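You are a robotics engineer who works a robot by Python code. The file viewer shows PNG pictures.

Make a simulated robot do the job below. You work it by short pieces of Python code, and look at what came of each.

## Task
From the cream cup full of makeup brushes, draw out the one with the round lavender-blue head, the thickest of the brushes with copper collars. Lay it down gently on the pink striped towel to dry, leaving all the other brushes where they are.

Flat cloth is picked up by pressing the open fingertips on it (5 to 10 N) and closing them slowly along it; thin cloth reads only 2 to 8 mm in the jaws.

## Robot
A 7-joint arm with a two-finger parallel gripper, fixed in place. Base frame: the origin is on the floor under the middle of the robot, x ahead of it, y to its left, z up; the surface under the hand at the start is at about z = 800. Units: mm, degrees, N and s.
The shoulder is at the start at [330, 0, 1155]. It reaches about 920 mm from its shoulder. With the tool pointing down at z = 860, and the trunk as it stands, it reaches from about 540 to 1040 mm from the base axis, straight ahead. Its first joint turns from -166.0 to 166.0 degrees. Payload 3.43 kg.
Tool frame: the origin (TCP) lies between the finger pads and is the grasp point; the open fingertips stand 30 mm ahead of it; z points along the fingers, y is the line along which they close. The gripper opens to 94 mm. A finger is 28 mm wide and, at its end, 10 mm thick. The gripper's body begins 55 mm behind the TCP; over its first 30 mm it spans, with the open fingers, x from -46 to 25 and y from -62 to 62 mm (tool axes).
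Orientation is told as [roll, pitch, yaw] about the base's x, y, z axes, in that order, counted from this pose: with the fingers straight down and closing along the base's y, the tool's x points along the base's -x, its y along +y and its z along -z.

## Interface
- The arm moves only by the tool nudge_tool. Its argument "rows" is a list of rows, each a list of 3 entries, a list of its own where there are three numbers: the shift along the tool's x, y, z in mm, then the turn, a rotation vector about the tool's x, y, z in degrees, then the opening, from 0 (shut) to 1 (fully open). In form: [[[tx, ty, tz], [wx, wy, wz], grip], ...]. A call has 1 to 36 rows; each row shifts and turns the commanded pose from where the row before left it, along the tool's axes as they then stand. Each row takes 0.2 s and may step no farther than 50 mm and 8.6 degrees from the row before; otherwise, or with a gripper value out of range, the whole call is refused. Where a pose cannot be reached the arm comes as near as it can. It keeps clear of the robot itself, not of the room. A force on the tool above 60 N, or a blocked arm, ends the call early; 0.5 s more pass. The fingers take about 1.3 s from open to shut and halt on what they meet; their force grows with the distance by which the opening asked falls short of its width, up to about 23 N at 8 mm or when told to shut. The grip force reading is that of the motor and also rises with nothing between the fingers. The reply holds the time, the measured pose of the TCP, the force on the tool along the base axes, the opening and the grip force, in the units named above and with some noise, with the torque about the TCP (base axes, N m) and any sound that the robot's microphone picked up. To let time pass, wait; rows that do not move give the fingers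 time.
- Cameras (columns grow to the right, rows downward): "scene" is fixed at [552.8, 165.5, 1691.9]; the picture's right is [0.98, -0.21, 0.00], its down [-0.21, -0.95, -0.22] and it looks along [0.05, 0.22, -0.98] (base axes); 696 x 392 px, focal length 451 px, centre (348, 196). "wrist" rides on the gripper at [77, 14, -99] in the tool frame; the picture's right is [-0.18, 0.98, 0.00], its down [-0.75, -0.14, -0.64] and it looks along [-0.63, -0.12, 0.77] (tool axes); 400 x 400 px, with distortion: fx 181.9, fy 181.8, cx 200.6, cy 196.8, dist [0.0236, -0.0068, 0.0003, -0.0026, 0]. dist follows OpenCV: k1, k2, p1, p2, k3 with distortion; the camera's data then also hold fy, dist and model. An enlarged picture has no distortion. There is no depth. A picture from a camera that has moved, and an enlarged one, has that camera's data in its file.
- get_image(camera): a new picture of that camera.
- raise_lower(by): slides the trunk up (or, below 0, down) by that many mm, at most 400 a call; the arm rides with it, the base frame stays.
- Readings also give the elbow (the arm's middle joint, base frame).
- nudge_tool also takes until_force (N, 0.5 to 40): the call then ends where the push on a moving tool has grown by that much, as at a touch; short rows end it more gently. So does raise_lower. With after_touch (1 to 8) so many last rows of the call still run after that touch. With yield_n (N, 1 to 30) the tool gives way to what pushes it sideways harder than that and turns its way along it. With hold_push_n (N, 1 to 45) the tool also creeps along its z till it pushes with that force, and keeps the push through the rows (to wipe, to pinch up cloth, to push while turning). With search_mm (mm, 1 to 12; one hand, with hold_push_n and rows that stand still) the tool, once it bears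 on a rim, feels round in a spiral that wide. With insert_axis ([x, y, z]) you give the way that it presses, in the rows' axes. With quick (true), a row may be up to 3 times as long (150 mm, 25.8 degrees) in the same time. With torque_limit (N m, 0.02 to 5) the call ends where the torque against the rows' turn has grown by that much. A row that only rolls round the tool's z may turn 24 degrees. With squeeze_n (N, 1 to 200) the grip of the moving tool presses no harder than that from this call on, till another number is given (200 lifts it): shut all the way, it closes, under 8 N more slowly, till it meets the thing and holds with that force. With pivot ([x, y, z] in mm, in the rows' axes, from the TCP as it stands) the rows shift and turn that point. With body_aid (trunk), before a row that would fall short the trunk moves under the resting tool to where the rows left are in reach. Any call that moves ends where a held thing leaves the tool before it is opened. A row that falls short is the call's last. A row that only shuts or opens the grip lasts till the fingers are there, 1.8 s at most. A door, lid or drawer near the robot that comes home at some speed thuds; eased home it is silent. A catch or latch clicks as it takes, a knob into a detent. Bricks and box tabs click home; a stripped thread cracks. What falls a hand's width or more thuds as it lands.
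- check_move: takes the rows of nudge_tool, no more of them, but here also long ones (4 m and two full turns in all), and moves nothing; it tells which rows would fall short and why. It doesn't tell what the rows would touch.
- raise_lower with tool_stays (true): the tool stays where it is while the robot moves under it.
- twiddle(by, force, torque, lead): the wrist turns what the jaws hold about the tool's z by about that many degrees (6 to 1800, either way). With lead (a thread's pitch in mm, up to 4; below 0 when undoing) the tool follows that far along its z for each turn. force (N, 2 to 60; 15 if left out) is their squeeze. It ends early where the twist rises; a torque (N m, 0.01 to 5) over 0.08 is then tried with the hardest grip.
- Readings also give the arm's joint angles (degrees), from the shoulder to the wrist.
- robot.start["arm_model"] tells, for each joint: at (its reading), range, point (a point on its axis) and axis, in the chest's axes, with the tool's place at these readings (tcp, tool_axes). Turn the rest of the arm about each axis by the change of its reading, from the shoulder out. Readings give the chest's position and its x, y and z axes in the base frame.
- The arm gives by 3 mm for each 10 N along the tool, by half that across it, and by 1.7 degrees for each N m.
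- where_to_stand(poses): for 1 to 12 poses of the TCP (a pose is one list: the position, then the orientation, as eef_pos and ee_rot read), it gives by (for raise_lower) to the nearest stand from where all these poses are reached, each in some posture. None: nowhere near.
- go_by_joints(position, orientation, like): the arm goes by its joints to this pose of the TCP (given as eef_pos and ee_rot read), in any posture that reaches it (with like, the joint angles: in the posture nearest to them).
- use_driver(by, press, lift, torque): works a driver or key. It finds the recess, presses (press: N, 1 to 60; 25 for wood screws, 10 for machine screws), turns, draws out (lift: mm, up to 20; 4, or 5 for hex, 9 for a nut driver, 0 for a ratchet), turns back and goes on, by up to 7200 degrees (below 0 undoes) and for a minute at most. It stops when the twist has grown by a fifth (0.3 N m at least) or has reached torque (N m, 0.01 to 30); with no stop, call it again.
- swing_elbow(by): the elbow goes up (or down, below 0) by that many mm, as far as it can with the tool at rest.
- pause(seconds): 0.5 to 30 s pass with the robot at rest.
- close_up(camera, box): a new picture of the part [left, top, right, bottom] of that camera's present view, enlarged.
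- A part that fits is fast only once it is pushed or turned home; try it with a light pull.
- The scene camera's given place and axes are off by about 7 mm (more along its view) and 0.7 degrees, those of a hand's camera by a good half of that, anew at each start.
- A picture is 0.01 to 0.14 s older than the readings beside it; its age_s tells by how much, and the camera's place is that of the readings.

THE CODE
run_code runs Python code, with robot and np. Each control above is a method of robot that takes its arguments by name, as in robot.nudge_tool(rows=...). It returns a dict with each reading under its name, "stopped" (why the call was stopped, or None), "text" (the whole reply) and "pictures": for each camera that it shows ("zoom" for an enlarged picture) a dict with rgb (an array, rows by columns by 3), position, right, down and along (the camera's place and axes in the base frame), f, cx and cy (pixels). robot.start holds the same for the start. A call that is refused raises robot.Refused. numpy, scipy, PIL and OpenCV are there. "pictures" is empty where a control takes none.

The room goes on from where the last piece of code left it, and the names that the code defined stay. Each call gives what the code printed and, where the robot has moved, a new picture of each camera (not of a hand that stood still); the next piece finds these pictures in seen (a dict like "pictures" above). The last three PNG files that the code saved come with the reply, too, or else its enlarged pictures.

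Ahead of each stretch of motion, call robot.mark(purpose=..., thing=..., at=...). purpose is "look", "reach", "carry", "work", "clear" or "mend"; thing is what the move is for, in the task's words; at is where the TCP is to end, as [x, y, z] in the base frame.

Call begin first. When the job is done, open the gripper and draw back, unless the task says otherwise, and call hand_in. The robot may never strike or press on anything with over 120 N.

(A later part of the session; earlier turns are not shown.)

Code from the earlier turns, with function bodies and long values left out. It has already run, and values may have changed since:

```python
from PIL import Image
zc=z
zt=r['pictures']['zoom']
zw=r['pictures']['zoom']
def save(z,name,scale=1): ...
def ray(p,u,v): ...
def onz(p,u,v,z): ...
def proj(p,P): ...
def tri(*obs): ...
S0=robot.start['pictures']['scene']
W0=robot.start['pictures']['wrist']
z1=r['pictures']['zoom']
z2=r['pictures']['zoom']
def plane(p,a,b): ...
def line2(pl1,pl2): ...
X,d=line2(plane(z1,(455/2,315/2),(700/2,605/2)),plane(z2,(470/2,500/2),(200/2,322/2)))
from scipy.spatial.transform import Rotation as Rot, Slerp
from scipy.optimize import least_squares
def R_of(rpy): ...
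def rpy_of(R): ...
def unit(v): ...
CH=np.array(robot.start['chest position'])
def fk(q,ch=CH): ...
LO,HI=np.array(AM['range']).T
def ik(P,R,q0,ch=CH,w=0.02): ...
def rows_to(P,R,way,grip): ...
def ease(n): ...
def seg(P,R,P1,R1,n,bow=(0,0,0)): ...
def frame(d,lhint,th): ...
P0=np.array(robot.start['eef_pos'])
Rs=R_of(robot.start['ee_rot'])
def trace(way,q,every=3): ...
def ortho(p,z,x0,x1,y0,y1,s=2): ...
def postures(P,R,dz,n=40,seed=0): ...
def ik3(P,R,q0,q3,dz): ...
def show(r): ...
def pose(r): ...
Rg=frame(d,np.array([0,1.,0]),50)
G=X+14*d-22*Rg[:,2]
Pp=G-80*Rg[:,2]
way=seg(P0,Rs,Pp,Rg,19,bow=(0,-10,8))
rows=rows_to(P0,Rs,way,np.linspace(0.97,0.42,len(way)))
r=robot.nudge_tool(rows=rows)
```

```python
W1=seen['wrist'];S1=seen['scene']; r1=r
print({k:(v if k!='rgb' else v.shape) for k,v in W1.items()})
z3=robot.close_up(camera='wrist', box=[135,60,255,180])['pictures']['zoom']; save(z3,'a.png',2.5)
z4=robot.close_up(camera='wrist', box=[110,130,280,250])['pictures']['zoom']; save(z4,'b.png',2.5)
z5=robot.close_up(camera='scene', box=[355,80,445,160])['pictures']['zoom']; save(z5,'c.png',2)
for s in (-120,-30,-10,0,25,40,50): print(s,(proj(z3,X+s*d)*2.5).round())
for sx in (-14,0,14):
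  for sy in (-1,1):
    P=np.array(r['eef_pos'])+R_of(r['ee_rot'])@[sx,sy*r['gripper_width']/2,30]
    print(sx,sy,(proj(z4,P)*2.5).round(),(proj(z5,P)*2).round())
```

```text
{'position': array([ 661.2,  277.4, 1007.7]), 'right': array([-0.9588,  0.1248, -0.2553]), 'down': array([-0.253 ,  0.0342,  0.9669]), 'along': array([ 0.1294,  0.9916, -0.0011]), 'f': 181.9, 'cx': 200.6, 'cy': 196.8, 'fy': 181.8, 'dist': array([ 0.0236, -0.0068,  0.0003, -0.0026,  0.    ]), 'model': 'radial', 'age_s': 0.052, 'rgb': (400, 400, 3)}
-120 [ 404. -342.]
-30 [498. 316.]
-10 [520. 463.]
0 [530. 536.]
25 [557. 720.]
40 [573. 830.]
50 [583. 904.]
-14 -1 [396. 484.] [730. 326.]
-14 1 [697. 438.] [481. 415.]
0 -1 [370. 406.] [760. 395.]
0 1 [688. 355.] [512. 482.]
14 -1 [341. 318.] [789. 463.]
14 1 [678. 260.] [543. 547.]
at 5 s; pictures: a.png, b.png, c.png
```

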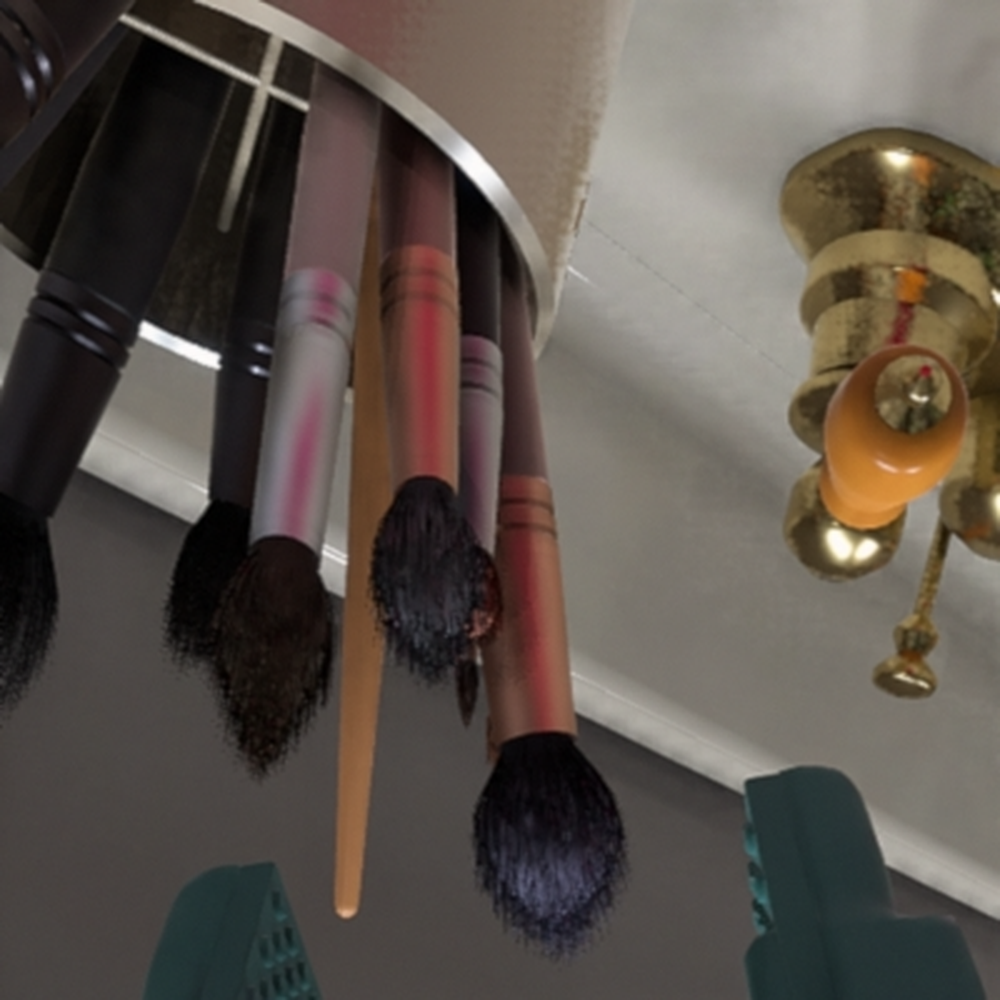

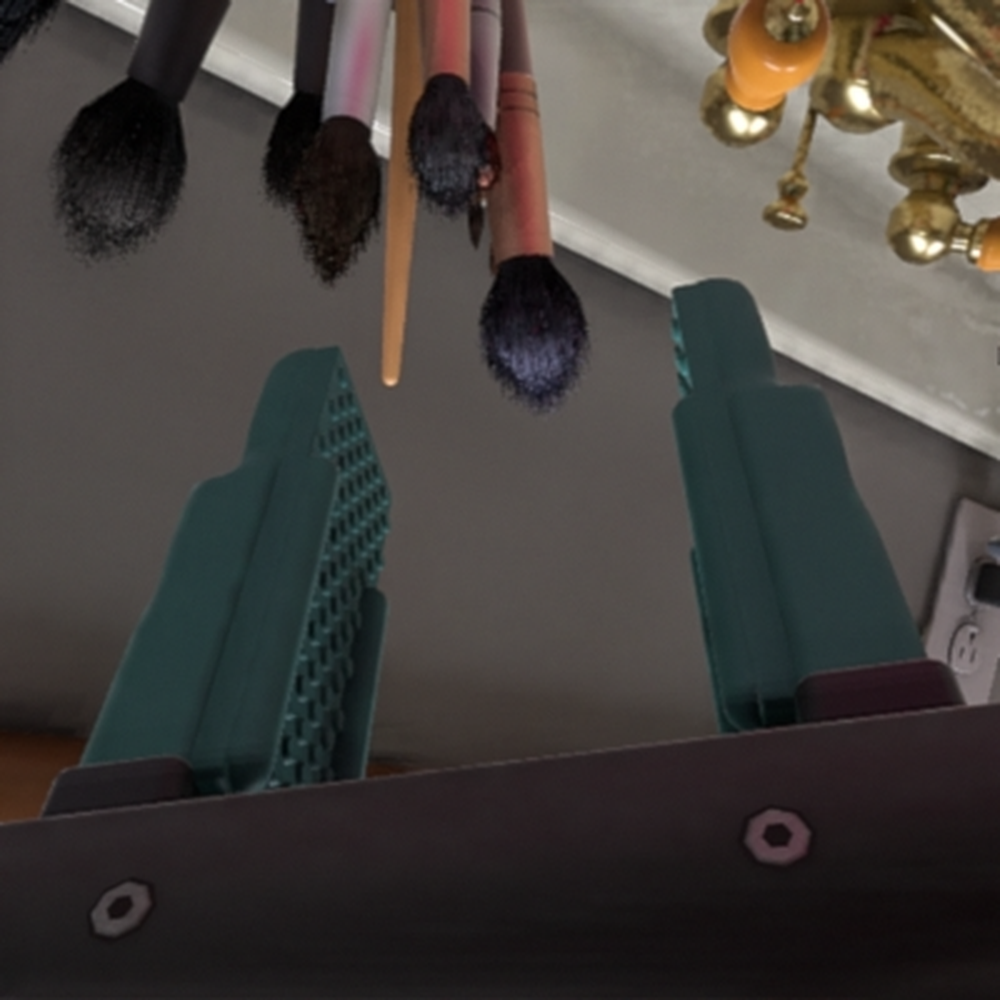

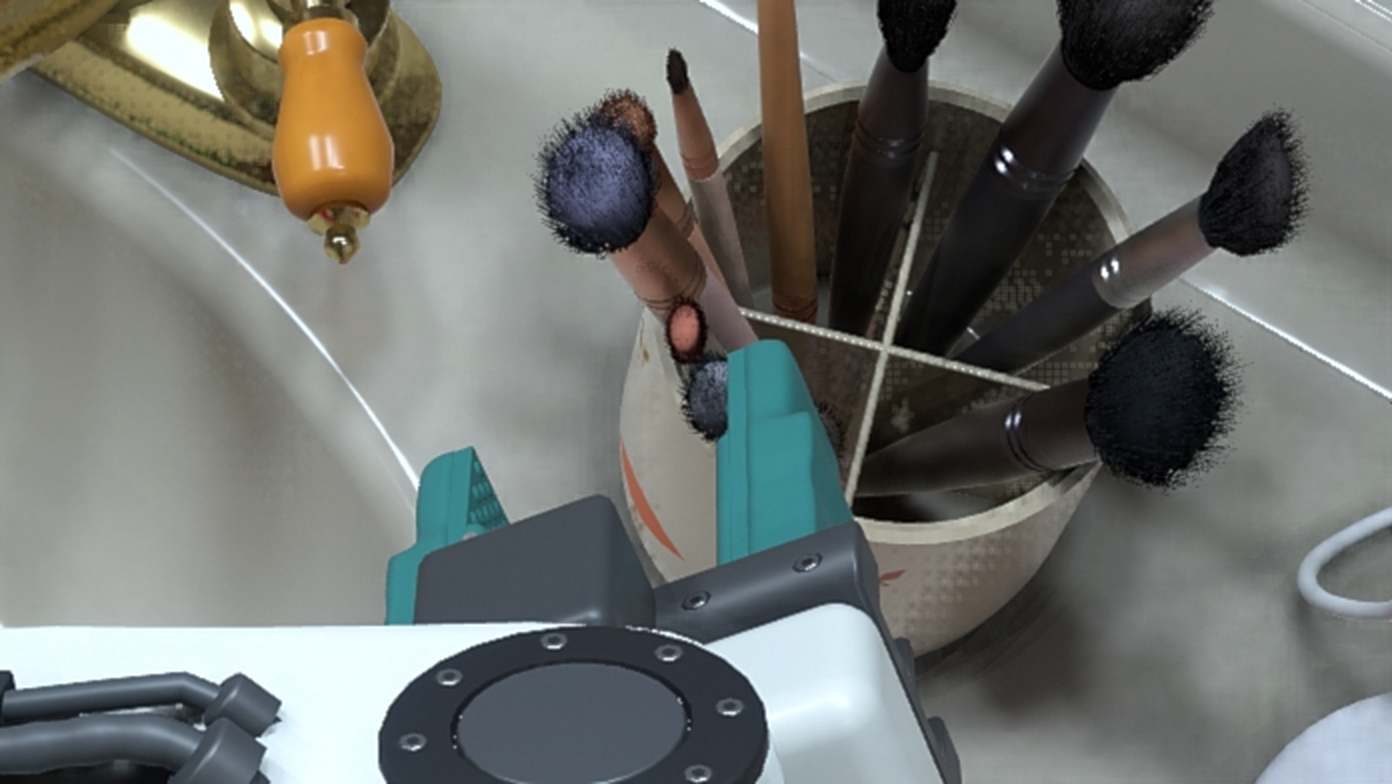

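```python
T0=pose(robot.start);T1=pose(r1)
def corr(p,T,x):
    # x: 12 params, scene (6) then wrist mount (6, tool frame)
    q=dict(p)
    if T is None: dp=x[0:3];dr=Rot.from_rotvec(x[3:6],degrees=True).as_matrix()
    else: dp=T[1]@x[6:9];dr=Rot.from_rotvec(T[1]@x[9:12],degrees=True).as_matrix()
    q['position']=p['position']+dp
    for k in('right','down','along'): q[k]=dr@p[k]
    return q
V=dict(zc=(zc,None,1),z1=(z1,None,2),z5=(z5,None,2),S0=(S0,None,1),zt=(zt,None,1),zw=(zw,T0,1),z2=(z2,T0,2),W0=(W0,T0,1),z3=(z3,T1,2.5),z4=(z4,T1,2.5),W1=(W1,T1,1))
OB=dict(
 orange=([('zc',284,43),('zw',352,261),('z3',346,908)],.5),
 ball=([('z1',118,390),('zw',233,26),('z3',922,390)],.6),
 lav=([('z1',457,315),('z2',462,497),('z3',550,845)],1.5),
 lavtop=([('z2',362,440),('z3',535,748)],1.2),
 lavbot=([('z1',565,442),('z3',518,487)],1.2),
 cross=([('z1',845,528),('z3',264,86)],.4),
 lip=([('z1',562,130),('z3',467,722)],.6),
 pink=([('z1',578,505),('z3',476,605),('z2',150,430)],1.5),
 blue=([('z1',622,595),('z3',428,590)],1.5),
 dark=([('z1',740,655),('z3',272,660)],1.5),
 rust=([('z1',495,228),('z2',480,412)],1.5),
 bigblack=([('zc',418,100),('zw',212,286),('z4',120,165)],2),
 knob=([('z4',786,212),('S0',345,53)],1),
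 drain=([('S0',311,139),('W0',329,98)],2),
 grayend=([('zt',424,245),('W0',175,219)],2),
 towelA=([('zt',291,21),('W0',298,167)],2))
names=list(OB)
X0=np.array([tri(*[(V[v][0],u/V[v][2],w/V[v][2]) for v,u,w in OB[n][0]])[0] for n in names])
def res(x):
    C={k:corr(p,T,x) for k,(p,T,s) in V.items()}
    out=list(x[0:3]/[5,5,8])+list(x[3:6]/.5)+list(x[6:9]/3)+list(x[9:12]/.3)+[(x[12]-10)/3]
    def e(v,u,w,P,sg):
        o,dd=ray(C[v],u/V[v][2],w/V[v][2]); D=P-o; D=D-dd*(D@dd); return list(D/sg)
    for i,n in enumerate(names):
        for v,u,w in OB[n][0]: out+=e(v,u,w,x[13+3*i:16+3*i],OB[n][1])
    hw=r1['gripper_width']/2
    for v,u,w,sx,sy in [('z5',728,352,-1,-1),('z5',472,448,-1,1),('z4',338,348,1,-1),('z4',672,288,1,1)]:
        out+=e(v,u,w,T1[0]+T1[1]@[sx*x[12],sy*hw,30],.7)
    return np.array(out)
s=least_squares(res,np.r_[np.zeros(12),10,X0.ravel()]); xc=s.x
print(xc[:13].round(2),'cost',s.cost); print(np.abs(s.fun).max(), s.fun[-12:].round(1))
PT={n:xc[13+3*i:16+3*i] for i,n in enumerate(names)}
C={k:corr(p,T,xc) for k,(p,T,s_) in V.items()}
pl=[plane(C['z1'],(457/2,315/2),(700/2,605/2)),plane(C['z3'],(550/2.5,845/2.5),(517/2.5,480/2.5)),plane(C['z2'],(465/2,500/2),(200/2,322/2))]
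for a,b in((0,1),(1,2),(0,2)): print(line2(pl[a],pl[b]))
X2,d2=line2(pl[0],pl[1])
l2=unit(np.array([0,1,0])-d2*d2[1]);n2=np.cross(l2,d2)
for n in names: D=PT[n]-X2; print(n,PT[n].round(1),'s,l,n',np.round([D@d2,D@l2,D@n2],1))
mm=np.linalg.norm(PT['lavtop']-z3['position'])/z3['f']/2.5; print('mm/px',mm,'ferrule',80*mm,'head',152*mm)
```

```text
[-0.96  2.29  3.24  0.08 -0.16 -0.08  3.43  0.7  -1.7  -0.38  0.27 -0.02
 13.46] cost 10.712544038582449
1.3803961899093664 [-0.8 -0.8 -0.5  1.4  0.5  0.4 -0.3  0.  -0.6  0.6  0.1  0.4]
(array([710.33551062, 486.5225144 , 930.        ]), array([-0.3445826 , -0.06490904,  0.93650929]))
(array([709.98410099, 483.09040802, 930.        ]), array([-0.32996078,  0.08934406,  0.93975716]))
(array([711.3094008 , 484.41930177, 930.        ]), array([-0.3828175 ,  0.02901589,  0.9233682 ]))
orange [741.7 543.6 973. ] s,l,n [25.8 58.9 44.3]
ball [663.5 525.3 868.7] s,l,n [-43.8  36.  -65.1]
lav [697.4 485.4 964.3] s,l,n [36.6  1.3 -0.3]
lavtop [702.9 483.8 951.5] s,l,n [22.9 -1.2  0.4]
lavbot [716.2 483.9 916.3] s,l,n [-14.7  -3.6   0.7]
cross [765.5 481.  867.8] s,l,n [-76.9 -10.6  30.3]
lip [722.5 519.1 941.1] s,l,n [ 4.1 32.9 15.2]
pink [711.6 465.4 940.2] s,l,n [ 10.5 -20.5   4.7]
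blue [713.4 448.5 945.5] s,l,n [ 16.  -37.    8.2]
dark [722.8 430.6 962.7] s,l,n [ 29.9 -54.1  23. ]
rust [709.5 504.9 944.3] s,l,n [12.5 19.2  4.2]
bigblack [809.4 512.7 944. ] s,l,n [-22.8  24.7  97.8]
knob [651.1 640.9 874. ] s,l,n [-42.1 152.  -74.9]
drain [547.4 546.1 684.8] s,l,n [-177.3   48.1 -237.6]
grayend [742.2 142.3 809.4] s,l,n [-101.5 -351.5  -11.7]
towelA [653.5 454.6 784.2] s,l,n [-114.9  -39.4 -103.7]
mm/px 0.1432618842480268 ferrule 11.460950739842144 head 21.775806405700074
at 5 s; pictures: none, as the robot has not moved
```

```python
z6=robot.close_up(camera='wrist', box=[163,108,231,176])['pictures']['zoom']
im=np.clip((z6['rgb']/255.)**0.65*255,0,255).astype('u1'); Image.fromarray(im).resize((1000,1000),Image.LANCZOS).save('a.png')
im=np.clip((z1['rgb']/255.)**0.75*255,0,255).astype('u1')[60:392,160:420]; Image.fromarray(im).resize((260*4,332*4),Image.LANCZOS).save('b.png')
z7=robot.close_up(camera='wrist', box=[100,0,230,130])['pictures']['zoom']; save(z7,'c.png',2.5)
print(z6['f'],z1['f'],z2['f'])
```

```text
1070.9 2944.2 1222.0
at 5 s; pictures: a.png, b.png, c.png
```

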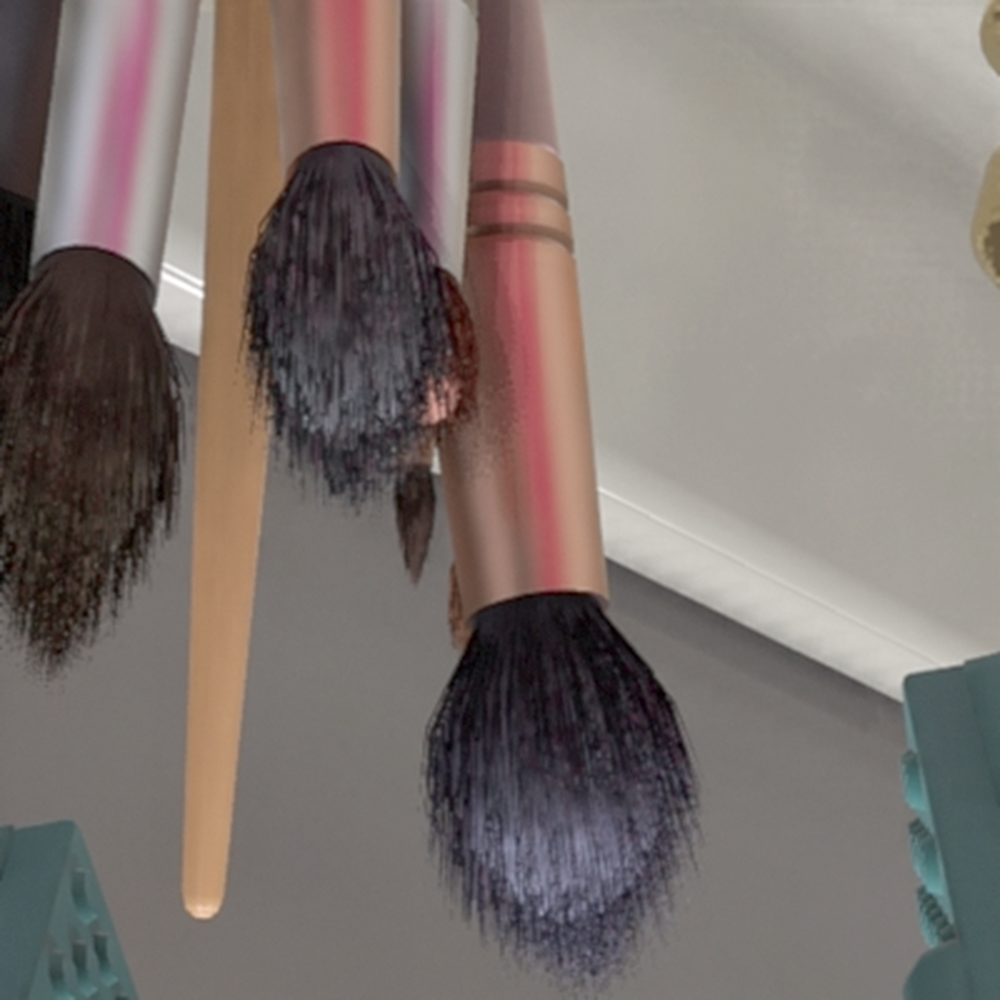

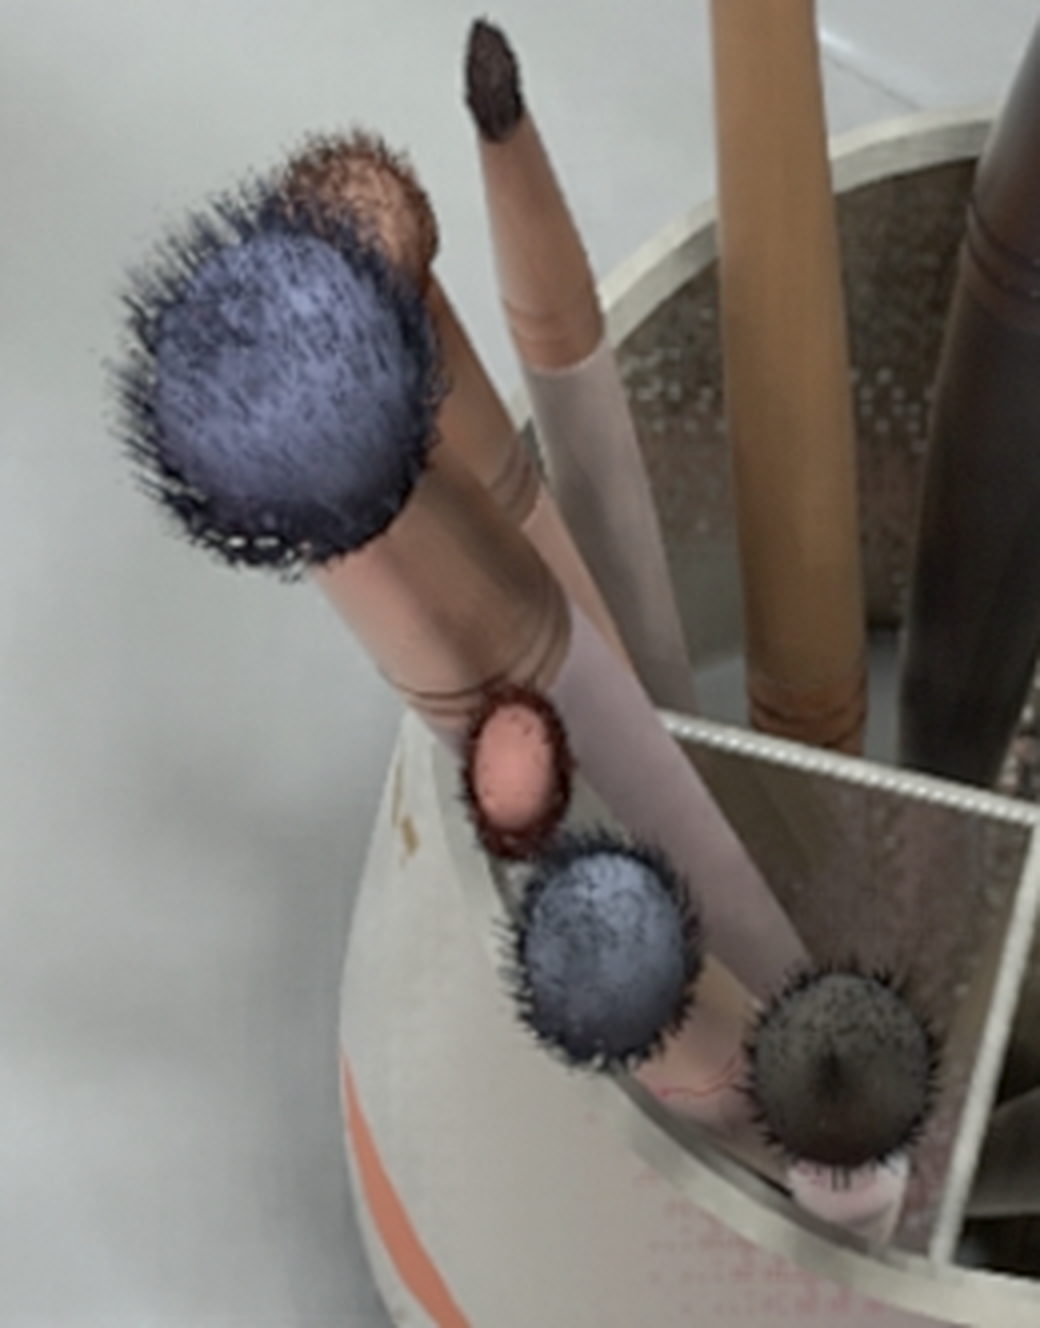

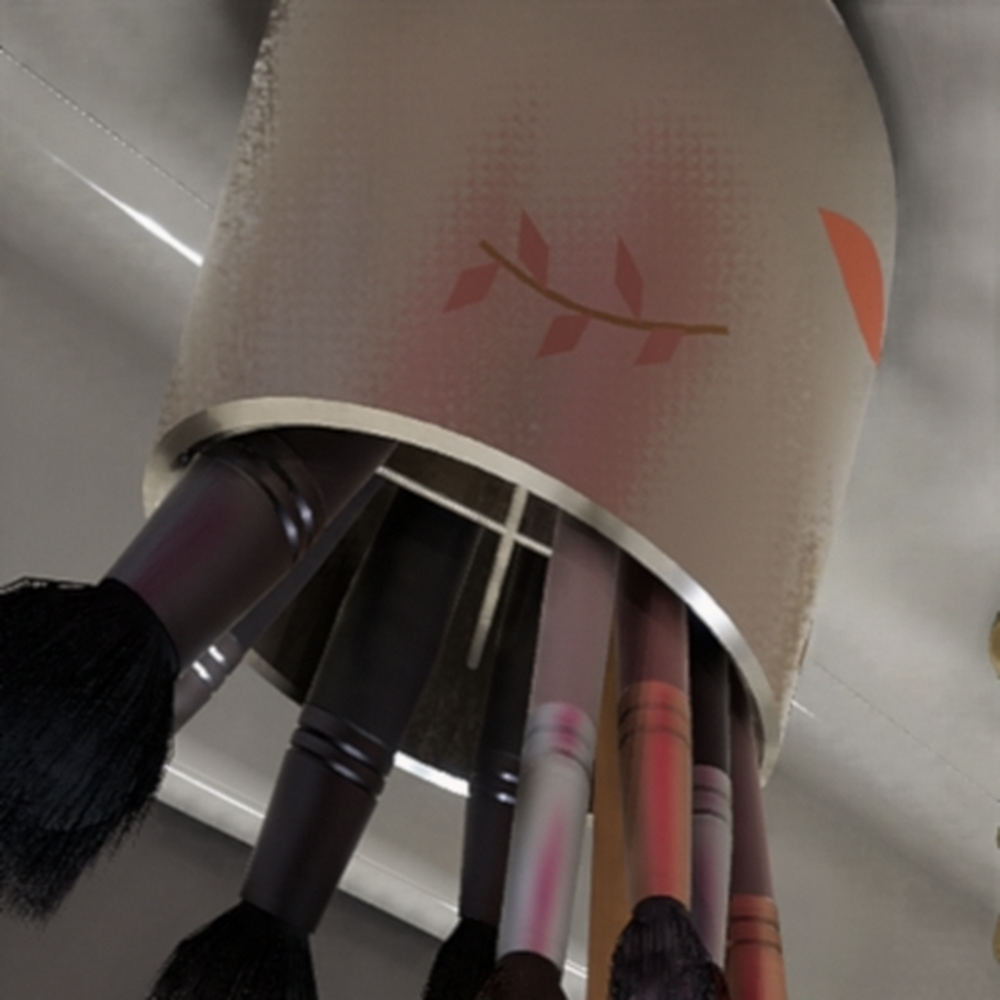

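```python
g=robot.get_image(camera='wrist'); print(g['text'])
V['z6']=(z6,T1,2.5); V['z7']=(z7,T1,2.5)
def b2(u,v): return ((u/4+160)*2,(v/4+60)*2)   # crop of z1 -> z1 x2
OB['lav']=([('z1',*b2(285,390)),('z2',462,497),('z6',562,790)],1.2)
OB['lavtop']=([('z2',362,442),('z6',538,610)],1.)
OB['lavbot']=([('z1',*b2(490,655)),('z6',478,165)],1.2)
OB['pink']=([('z1',*b2(517,772)),('z6',432,370)],1.2)
OB['blue']=([('z1',*b2(607,955)),('z6',347,320)],1.2)
OB['darktip']=([('z1',*b2(833,1065)),('z6',52,665)],1.)
OB['lip']=([('z1',*b2(482,18)),('z6',416,582)],.5)
OB['orange']=([('zc',284,42),('zw',352,261),('z6',203,905)],.5)
OB['rusttop']=([('z2',420,385),('z1',*b2(395,275))],2)
OB['rustring']=([('z2',240,268),('z1',*b2(495,495))],1.5)
names=list(OB)
X0=np.array([tri(*[(V[v][0],u/V[v][2],w/V[v][2]) for v,u,w in OB[n][0]])[0] for n in names])
s=least_squares(res,np.r_[np.zeros(12),13,X0.ravel()]); xc=s.x
print(xc[:13].round(2),'cost',s.cost)
cov=np.linalg.inv(s.jac.T@s.jac); i=names.index('lavtop'); print('sd',np.sqrt(np.diag(cov))[13+3*i:16+3*i],np.sqrt(np.diag(cov))[:13].round(2))
PT={n:xc[13+3*i:16+3*i] for i,n in enumerate(names)}
C={k:corr(p,T,xc) for k,(p,T,s_) in V.items()}
pl=[plane(C['z1'],np.array(b2(285,390))/2,np.array(b2(750,975))/2),plane(C['z6'],(562/2.5,790/2.5),(478/2.5,165/2.5)),plane(C['z2'],(465/2,500/2),(200/2,322/2))]
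for a,b in((1,2),(0,2)): print(line2(pl[a],pl[b]))
print(unit(PT['lav']-PT['lavbot']))
d2=unit(line2(pl[1],pl[2])[1]+line2(pl[0],pl[2])[1]+unit(PT['lav']-PT['lavbot']))
O=PT['lavtop']  # origin: top of the collar
l2=unit(np.array([0,1,0])-d2*d2[1]);n2=np.cross(l2,d2); print(O,d2)
for n in names: D=PT[n]-O; print(n,PT[n].round(1),'s,l,n',np.round([D@d2,D@l2,D@n2],1))
print('bottom',O-d2*(O[2]-808)/d2[2],(O[2]-808)/d2[2])
```

```text
taken
[-1.17  2.43  2.66  0.08 -0.18 -0.08  3.55  0.63 -1.66 -0.39  0.24 -0.04
 13.49] cost 9.299997465376217
sd [1.29910474 2.2415111  1.72363811] [3.23 3.7  4.73 0.25 0.24 0.27 1.03 0.78 1.38 0.17 0.22 0.16 1.02]
(array([711.84569427, 485.03738164, 930.        ]), array([-0.37660966,  0.03654514,  0.92565092]))
(array([711.40715311, 484.59747242, 930.        ]), array([-0.37549968,  0.03783715,  0.92604986]))
[-0.37729127  0.06242735  0.92398816]
[703.13849814 484.0562542  951.07494897] [-0.37649382  0.04560647  0.92529587]
orange [741.7 543.8 973.3] s,l,n [ 8.7 59.4 44.1]
ball [663.5 525.4 868.7] s,l,n [-59.4  44.1 -67.7]
lav [697.7 485.5 964.2] s,l,n [14.2  0.8 -0.1]
lavtop [703.1 484.1 951.1] s,l,n [0. 0. 0.]
lavbot [716.7 482.3 917.7] s,l,n [-36.1  -0.1   0. ]
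cross [765.5 480.9 867.9] s,l,n [-100.6    1.5   26.4]
lip [722.2 518.8 941.9] s,l,n [-14.1  35.5  14.2]
pink [711.5 464.3 940.8] s,l,n [-13.6 -19.2   3.9]
blue [713.8 448.7 944. ] s,l,n [-12.2 -34.8   7.2]
dark [722.8 430.6 962.6] s,l,n [  0.9 -53.5  22.6]
rust [709.5 504.9 944.5] s,l,n [-7.6 21.2  3.4]
bigblack [809.4 512.7 944.1] s,l,n [-45.2  30.7  95.8]
knob [651.1 640.8 874.1] s,l,n [-44.5 158.9 -77.2]
drain [547.6 546.2 684.5] s,l,n [-185.2   70.7 -244.6]
grayend [742.1 142.5 809.7] s,l,n [-161.1 -334.5  -17.2]
towelA [653.6 454.7 784.2] s,l,n [-137.1  -23.1 -108.8]
darktip [719.3 426.4 975.7] s,l,n [ 14.  -58.4  24.3]
rusttop [713.1 503.3 936.8] s,l,n [-16.   20.    3.8]
rustring [722.1 498.9 907.3] s,l,n [-46.9  17.    1.1]
bottom [761.35429197 477.00430015 808.        ] 154.62616120284713
at 5 s; pictures: none, as the robot has not moved
```

```python
phi=np.radians(-9); a2=np.cos(phi)*l2+np.sin(phi)*n2
TH=40
Rg=frame(d2,a2,TH)
def grasp_tcp(O,dd,Rg,se=-2.8,t=14):
    corner=O+se*dd+t*Rg[:,2]          # upper fingertip corner (tool x=-14, z=30)
    return corner-Rg@np.array([-14,0,30.])
G=grasp_tcp(O,d2,Rg); Pm=G-40*Rg[:,2]
print(G,Pm,rpy_of(Rg))
P,R=pose(r1)
way=seg(P,R,Pm,Rg,8,bow=9*d2)
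for p,rr in way:
    c=p+rr@[14,-17,30]; D=c-O; print(np.round([D@d2,D@l2,D@n2],1))
for n in ('lav','pink','blue','dark','darktip','rust','lip','orange','lavbot'): print(n,(Rg.T@(PT[n]-G)).round(1))
rows=rows_to(P,R,way,26/94)
print(robot.check_move(rows=rows)['text'])
robot.mark(purpose='reach',thing='the brush with the lavender-blue head',at=Pm.round(1).tolist())
r2=robot.nudge_tool(rows=rows); show(r2)
z8=robot.close_up(camera='wrist', box=[140,90,260,210])['pictures']['zoom']
def saveg(z,name,s=2.5,g=0.7):
    im=np.clip((z['rgb']/255.)**g*255,0,255).astype('u1'); Image.fromarray(im).resize((int(im.shape[1]*s),int(im.shape[0]*s)),Image.LANCZOS).save(name)
saveg(z8,'a.png')
```

```text
[705.65372705 463.34815333 953.61367871] [697.40635712 439.37708755 984.55505706] [-25.29936367 -31.17423864 113.4146676 ]
[ 26.1 -67.4  15.7]
[ 26.  -63.1  16.6]
[ 24.5 -58.1  17.7]
[ 21.3 -52.6  18.9]
[ 16.3 -47.2  20.1]
[ 10.3 -42.2  21.2]
[  4.1 -38.   22.1]
[ -0.9 -35.   22.8]
lav [-25.5  -0.1   3.5]
pink [ 7.9 -0.8 11.7]
blue [19.2 -1.7  0.4]
dark [ 26.9 -14.  -23.1]
darktip [ 22.2 -14.9 -36.4]
rust [-26.6  -6.6  32.8]
lip [-31.9 -19.5  45.7]
orange [-61.1 -52.8  40.5]
lavbot [ 7.5  0.  41.5]
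every row is in reach
time_s: 7.0
eef_pos: [695.2, 438.2, 985.7]
ee_rot: [-25.1, -30.7, 113.4]
ft_force: [0.2, -0.4, 1.8]
ft_torque: [-0.01, -0.03, -0.04]
gripper_width: 26.2
grasp_force: 0.1
joint angles: [-95.6, 77.9, 74.4, 104.8, -43.8, -96.1, -104.4]
elbow: [331.3, 367.2, 1087.6]
joints allow a turn about the tool's z of: [50.0, -220.0]
trunk travel left (down, up): [-350.0, 260.0]
chest position: [331.6, 0.7, 1154.3]
chest axes: [[1.0, 0.0, -0.0001], [0.0, 1.0, -0.0002], [0.0001, 0.0002, 1.0]]
at 7 s; pictures: scene, wrist, a.png
```

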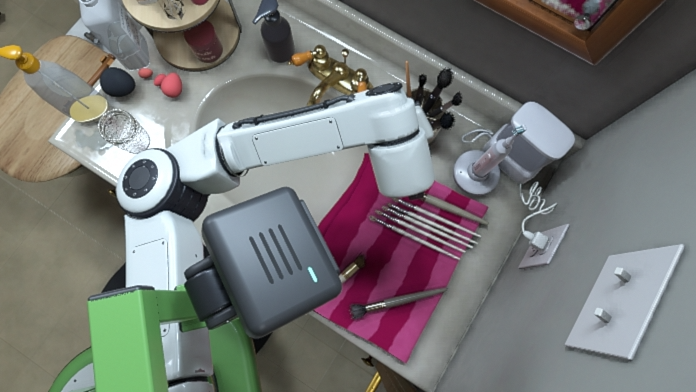

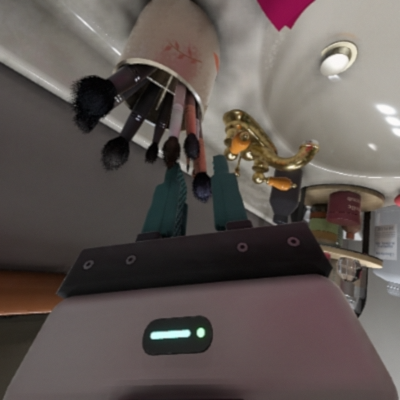

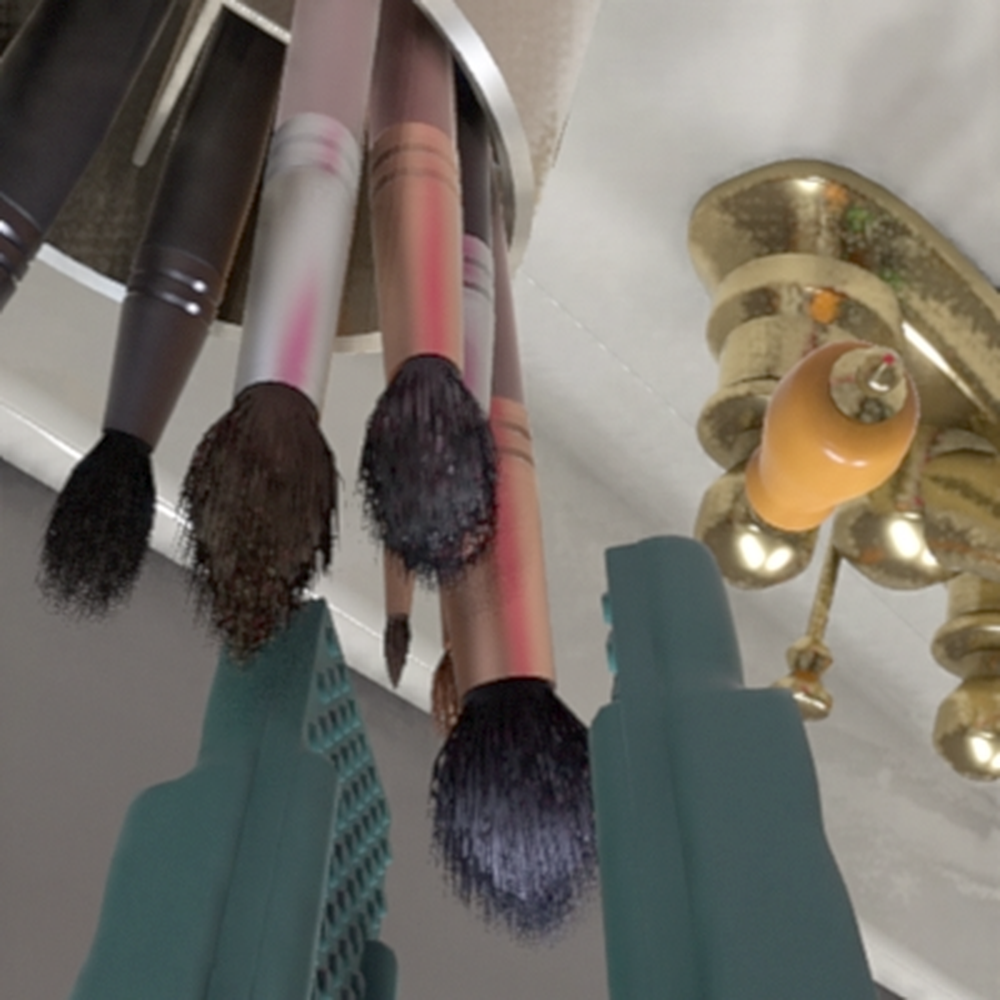

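```python
T2=pose(r2); W2=seen['wrist']
V['z8']=(z8,T2,2.5)
for n,uv in dict(lav=(520,795),lavtop=(510,692),lip=(396,686),blue=(431,475),darktip=(240,655),dark=(261,510),cross=(220,2),ball=(884,372)).items():
    print(n,(proj(corr(z8,T2,xc),PT[n])*2.5).round(),uv)
    OB[n][0].append(('z8',*uv))
hw2=r2['gripper_width']/2
for sx in(-14,14):
    for sy in (-1,1): print(sx,sy,(proj(corr(z8,T2,xc),T2[0]+T2[1]@[sx,sy*hw2,30])*2.5).round())
res0=res
def res2(x):
    out=list(res0(x)); c=corr(z8,T2,x)
    for u,w,sy in [(325,601,-1),(606,549,1)]:
        o,dd=ray(c,u/2.5,w/2.5); D=T2[0]+T2[1]@[x[12],sy*hw2,30]-o; out+=list((D-dd*(D@dd))/.7)
    return np.array(out)
s=least_squares(res2,xc); xc2=s.x
print(xc2[:13].round(2),'cost',s.cost, s.fun[-18:].round(1))
PT2={n:xc2[13+3*i:16+3*i] for i,n in enumerate(names)}
for n in ('lav','lavtop','lavbot','pink','blue','dark','darktip','rust'): print(n,PT2[n].round(1),'tool now',(T2[1].T@(PT2[n]-T2[0])).round(1))
c=corr(z8,T2,xc2)
for s_ in (-36,-20,-10,0,14,30): print(s_,(proj(c,PT2['lavtop']+s_*d2)*2.5).round())
```

```text
lav [523. 808.] (520, 795)
lavtop [508. 692.] (510, 692)
lip [393. 689.] (396, 686)
blue [429. 468.] (431, 475)
darktip [244. 656.] (240, 655)
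dark [259. 526.] (261, 510)
cross [217.  -3.] (220, 2)
ball [882. 377.] (884, 372)
-14 -1 [405. 825.]
-14 1 [649. 787.]
14 -1 [339. 595.]
14 1 [611. 548.]
[ 0.18  3.55  1.16  0.05 -0.09 -0.06  3.3   1.02 -1.39 -0.38  0.31 -0.02
 13.69] cost 13.629938363874173 [-0.5 -0.6 -0.3  1.5  0.7  0.5  0.2 -0.1 -0.4  1.   0.1  0.5 -1.3  0.
 -0.6 -0.4  0.2  0.3]
lav [697.9 485.8 963.2] tool now [-25.2  -1.9  46.3]
lavtop [702.7 483.9 950.8] tool now [-15.7  -1.5  55.8]
lavbot [716.5 482.4 917.4] tool now [ 7.3 -1.7 83.8]
pink [711.2 464.4 940.5] tool now [ 7.9 -2.4 54. ]
blue [713.4 448.8 944. ] tool now [19.1 -3.2 42.5]
dark [722.7 430.9 961.6] tool now [ 27.4 -15.3  20.1]
darktip [719.2 426.6 975.4] tool now [ 22.6 -16.4   6.1]
rust [709.3 504.9 944. ] tool now [-26.6  -8.4  74.9]
-36 [474. 416.]
-20 [489. 536.]
-10 [499. 613.]
0 [509. 692.]
14 [524. 805.]
30 [541. 938.]
at 7 s; pictures: none, as the robot has not moved
```

```python
G=T2[0]+T2[1]@[0,-1.3,42]
robot.mark(purpose='reach',thing='the brush with the lavender-blue head',at=G.round(1).tolist())
gr=26/94
rows=[[[0,-0.7,6],[0,0,0],gr],[[0,-0.6,9],[0,0,0],gr],[[0,0,10],[0,0,0],gr],[[0,0,9],[0,0,0],gr],[[0,0,5],[0,0,0],gr],[[0,0,3],[0,0,0],gr]]
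r3=robot.nudge_tool(rows=rows,until_force=5); show(r3); print(G)
T3=pose(r3)
z9=robot.close_up(camera='wrist', box=[130,100,270,240])['pictures']['zoom']; saveg(z9,'a.png')
c=corr(z9,T3,xc2)
for n in ('lav','lavtop','lavbot','pink','blue','dark','darktip','rust'): print(n,(proj(c,PT2[n])*2.5).round(),'tool now',(T3[1].T@(PT2[n]-T3[0])).round(1))
```

```text
time_s: 9.1
eef_pos: [705.9, 464.0, 953.7]
ee_rot: [-25.1, -30.7, 113.3]
ft_force: [0.6, 0.0, 0.2]
ft_torque: [-0.01, -0.01, 0.0]
gripper_width: 26.2
grasp_force: 0.0
joint angles: [-95.1, 75.8, 76.6, 99.3, -41.2, -90.8, -102.0]
elbow: [333.8, 366.9, 1074.2]
joints allow a turn about the tool's z of: [60.0, -230.0]
trunk travel left (down, up): [-350.0, 260.0]
chest position: [331.6, 0.7, 1154.7]
chest axes: [[1.0, 0.0, -0.0001], [0.0, 1.0, -0.0002], [0.0001, 0.0002, 1.0]]
[705.03150154 463.30578405 953.47064715]
lav [550. 827.] tool now [-24.8   0.4   3.8]
lavtop [537. 708.] tool now [-15.3   0.8  13.4]
lavbot [497. 412.] tool now [ 7.6  0.6 41.4]
pink [490. 546.] tool now [ 8.3 -0.1 11.6]
blue [457. 515.] tool now [19.5 -0.9  0.1]
dark [264. 610.] tool now [ 27.8 -13.1 -22.3]
darktip [241. 792.] tool now [ 23.  -14.2 -36.3]
rust [496. 683.] tool now [-26.2  -6.1  32.5]
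at 9 s; pictures: scene, wrist, a.png
```

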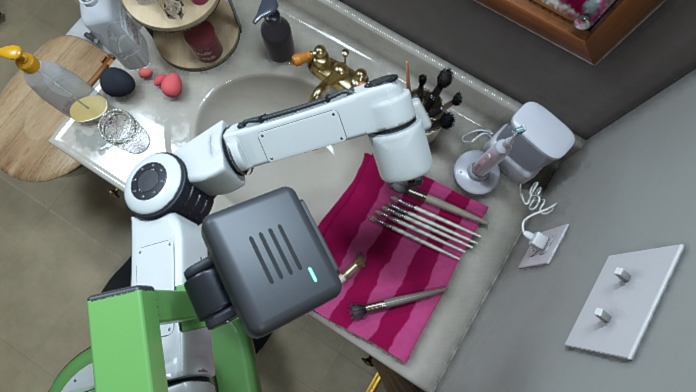

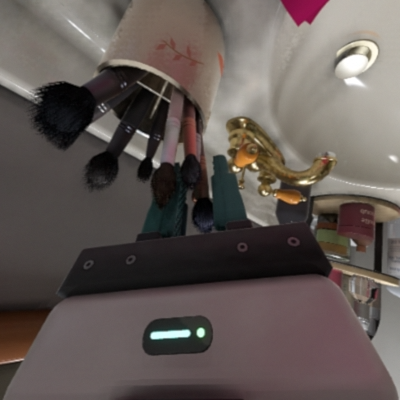

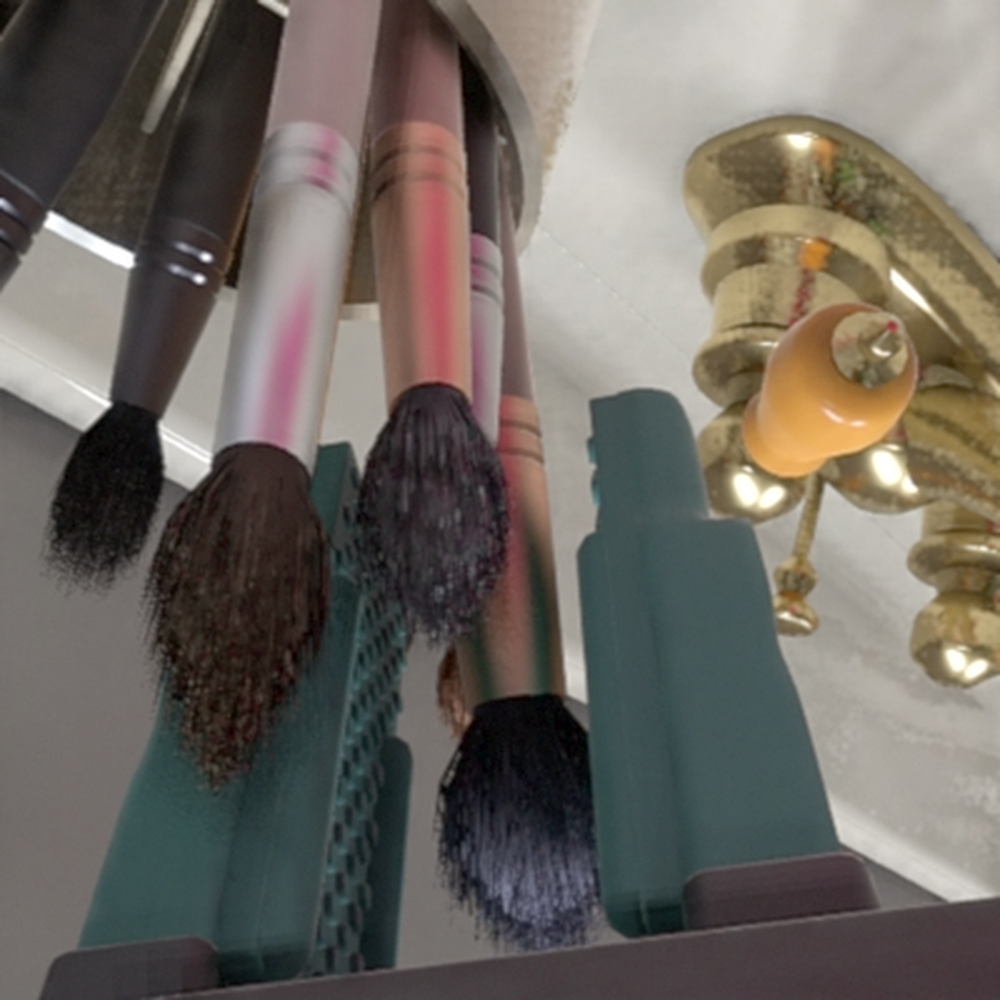

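```python
robot.mark(purpose='reach',thing='the brush with the lavender-blue head',at=T3[0].round(1).tolist())
r4=robot.nudge_tool(rows=[[[0,0,0],[0,0,0],0.0]],squeeze_n=12); show(r4)
T4=pose(r4)
z10=robot.close_up(camera='wrist', box=[130,100,270,240])['pictures']['zoom']; saveg(z10,'a.png')
```

```text
time_s: 10.5
eef_pos: [706.4, 464.1, 953.9]
ee_rot: [-25.2, -30.8, 113.5]
ft_force: [-0.1, 1.3, 2.5]
mean force: [0.06, 0.04, 0.52]
ft_torque: [0.08, -0.03, 0.07]
gripper_width: 12.3
grasp_force: 9.8
joint angles: [-95.0, 75.8, 76.6, 99.4, -41.0, -90.9, -102.1]
elbow: [334.7, 363.0, 1073.3]
joints allow a turn about the tool's z of: [60.0, -230.0]
trunk travel left (down, up): [-350.0, 260.0]
chest position: [331.5, 0.7, 1154.7]
chest axes: [[1.0, 0.0001, -0.0001], [-0.0001, 1.0, -0.0002], [0.0001, 0.0002, 1.0]]
at 11 s; pictures: scene, wrist, a.png
```

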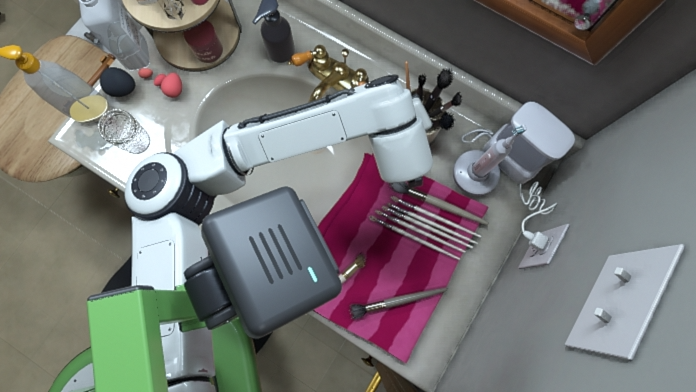

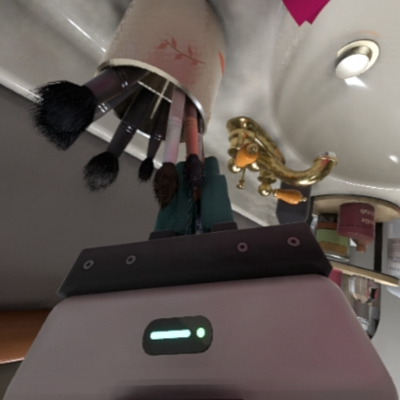

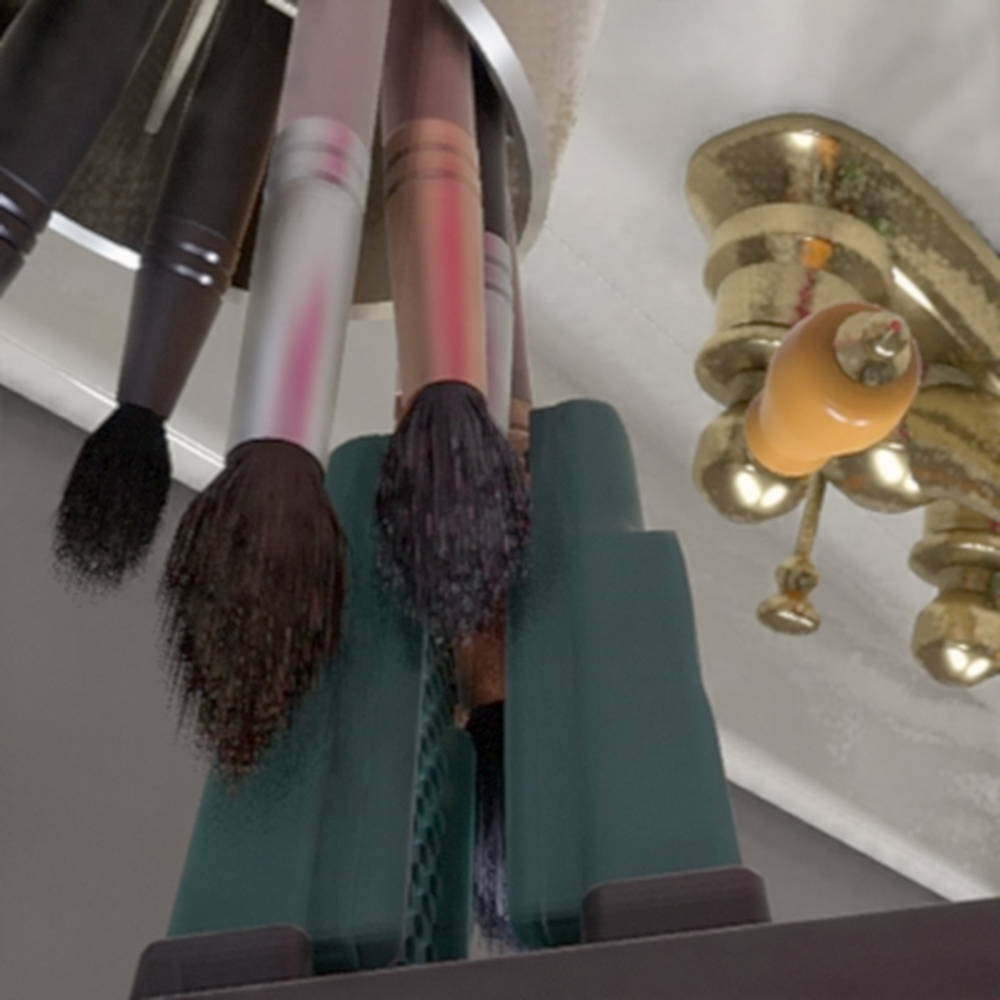

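```python
ut=np.array([-np.sin(np.radians(40.3)),0,-np.cos(np.radians(40.3))])
print(T4[1]@ut,d2)
robot.mark(purpose='carry',thing='the brush with the lavender-blue head',at=(T4[0]+35*T4[1]@ut).round(1).tolist())
rows=[[(ut*k).tolist(),[0,0,0],0.0] for k in (3,5,6,7,7,7)]
r5=robot.nudge_tool(rows=rows,until_force=6); show(r5)
T5=pose(r5)
z11=robot.close_up(camera='wrist', box=[100,40,290,230])['pictures']['zoom']; saveg(z11,'a.png')
```

```text
[-0.37842825  0.05595765  0.92393766] [-0.37649382  0.04560647  0.92529587]
time_s: 12.4
eef_pos: [693.3, 467.5, 985.3]
ee_rot: [-25.2, -30.8, 113.3]
ft_force: [-0.4, -0.5, -0.4]
ft_torque: [-0.01, 0.01, -0.01]
gripper_width: 12.3
grasp_force: 10.0
joint angles: [-96.5, 78.6, 74.3, 100.7, -44.6, -92.7, -101.0]
elbow: [325.3, 365.2, 1091.4]
joints allow a turn about the tool's z of: [70.0, -220.0]
trunk travel left (down, up): [-350.0, 260.0]
chest position: [330.8, 0.0, 1153.5]
chest axes: [[1.0, 0.0, -0.0001], [0.0, 1.0, -0.0002], [0.0001, 0.0002, 1.0]]
at 12 s; pictures: scene, wrist, a.png
```

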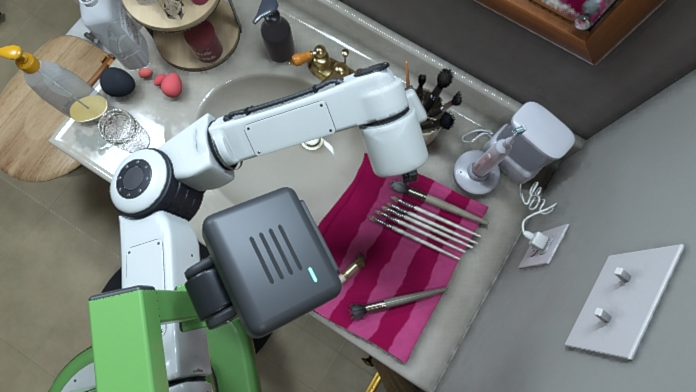

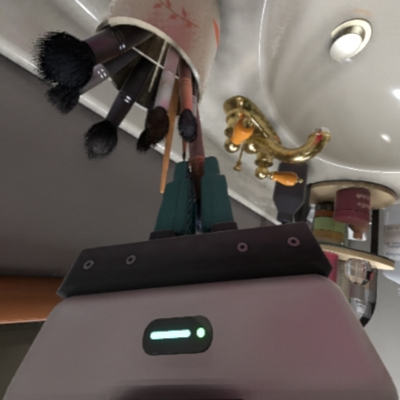

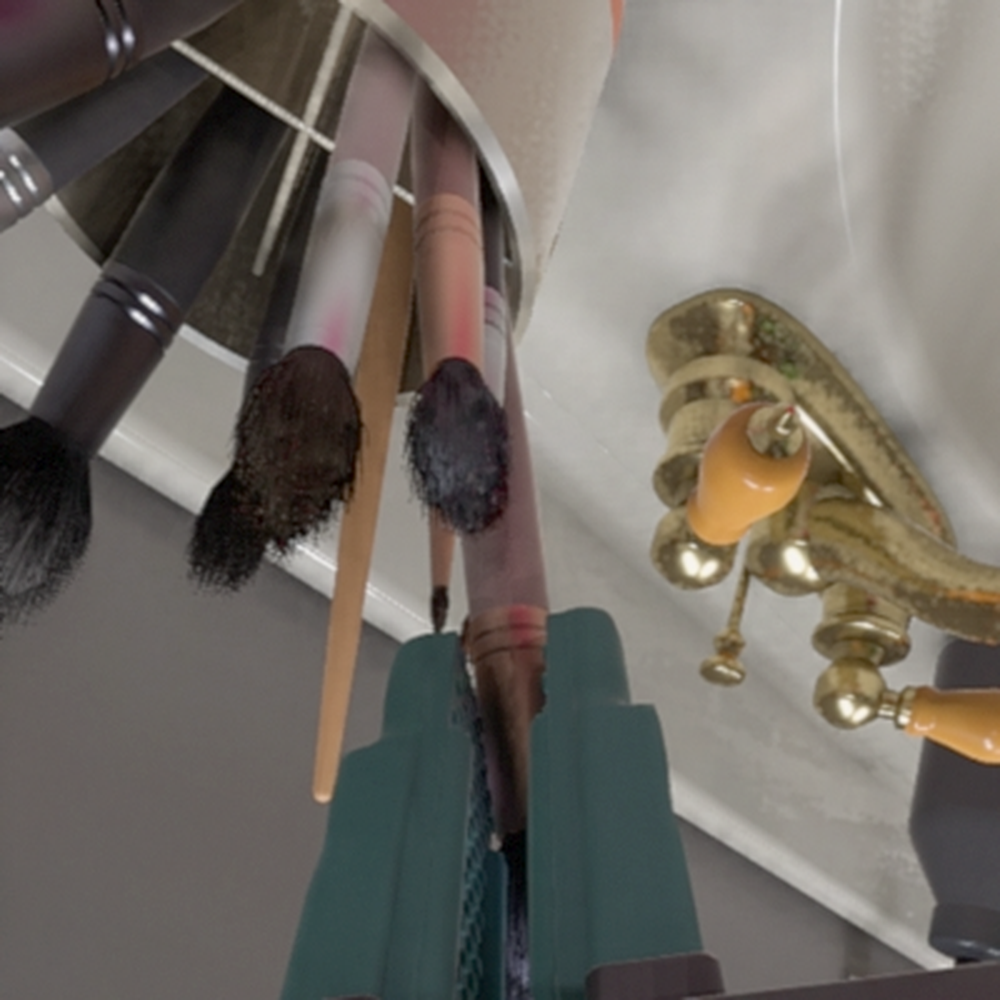

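```python
steps=[5,8,10,12,12,13,13,13,12,11,9,7,4]
rows=[[(ut*k).tolist(),[0,0,0],0.0] for k in steps]
print(sum(steps),robot.check_move(rows=rows)['text'])
robot.mark(purpose='carry',thing='the brush with the lavender-blue head',at=(T5[0]+sum(steps)*T5[1]@ut).round(1).tolist())
r6=robot.nudge_tool(rows=rows); show(r6)
T6=pose(r6)
z12=robot.close_up(camera='wrist', box=[100,0,290,190])['pictures']['zoom']; saveg(z12,'a.png')
z13=robot.close_up(camera='scene', box=[340,30,480,170])['pictures']['zoom']; saveg(z13,'b.png',2,0.9)
```

```text
129 every row is in reach
time_s: 15.4
eef_pos: [643.6, 472.2, 1105.5]
ee_rot: [-25.2, -30.8, 113.3]
ft_force: [0.5, 0.4, -0.9]
ft_torque: [0.01, -0.02, -0.04]
gripper_width: 12.3
grasp_force: 10.0
joint angles: [-101.2, 85.9, 63.9, 102.8, -54.5, -99.9, -95.3]
elbow: [291.7, 372.9, 1154.2]
joints allow a turn about the tool's z of: [280.0, -90.0]
trunk travel left (down, up): [-350.0, 260.0]
chest position: [330.3, -0.3, 1162.0]
chest axes: [[1.0, 0.0, -0.0001], [0.0, 1.0, -0.0002], [0.0001, 0.0002, 1.0]]
at 15 s; pictures: scene, wrist, a.png, b.png
```

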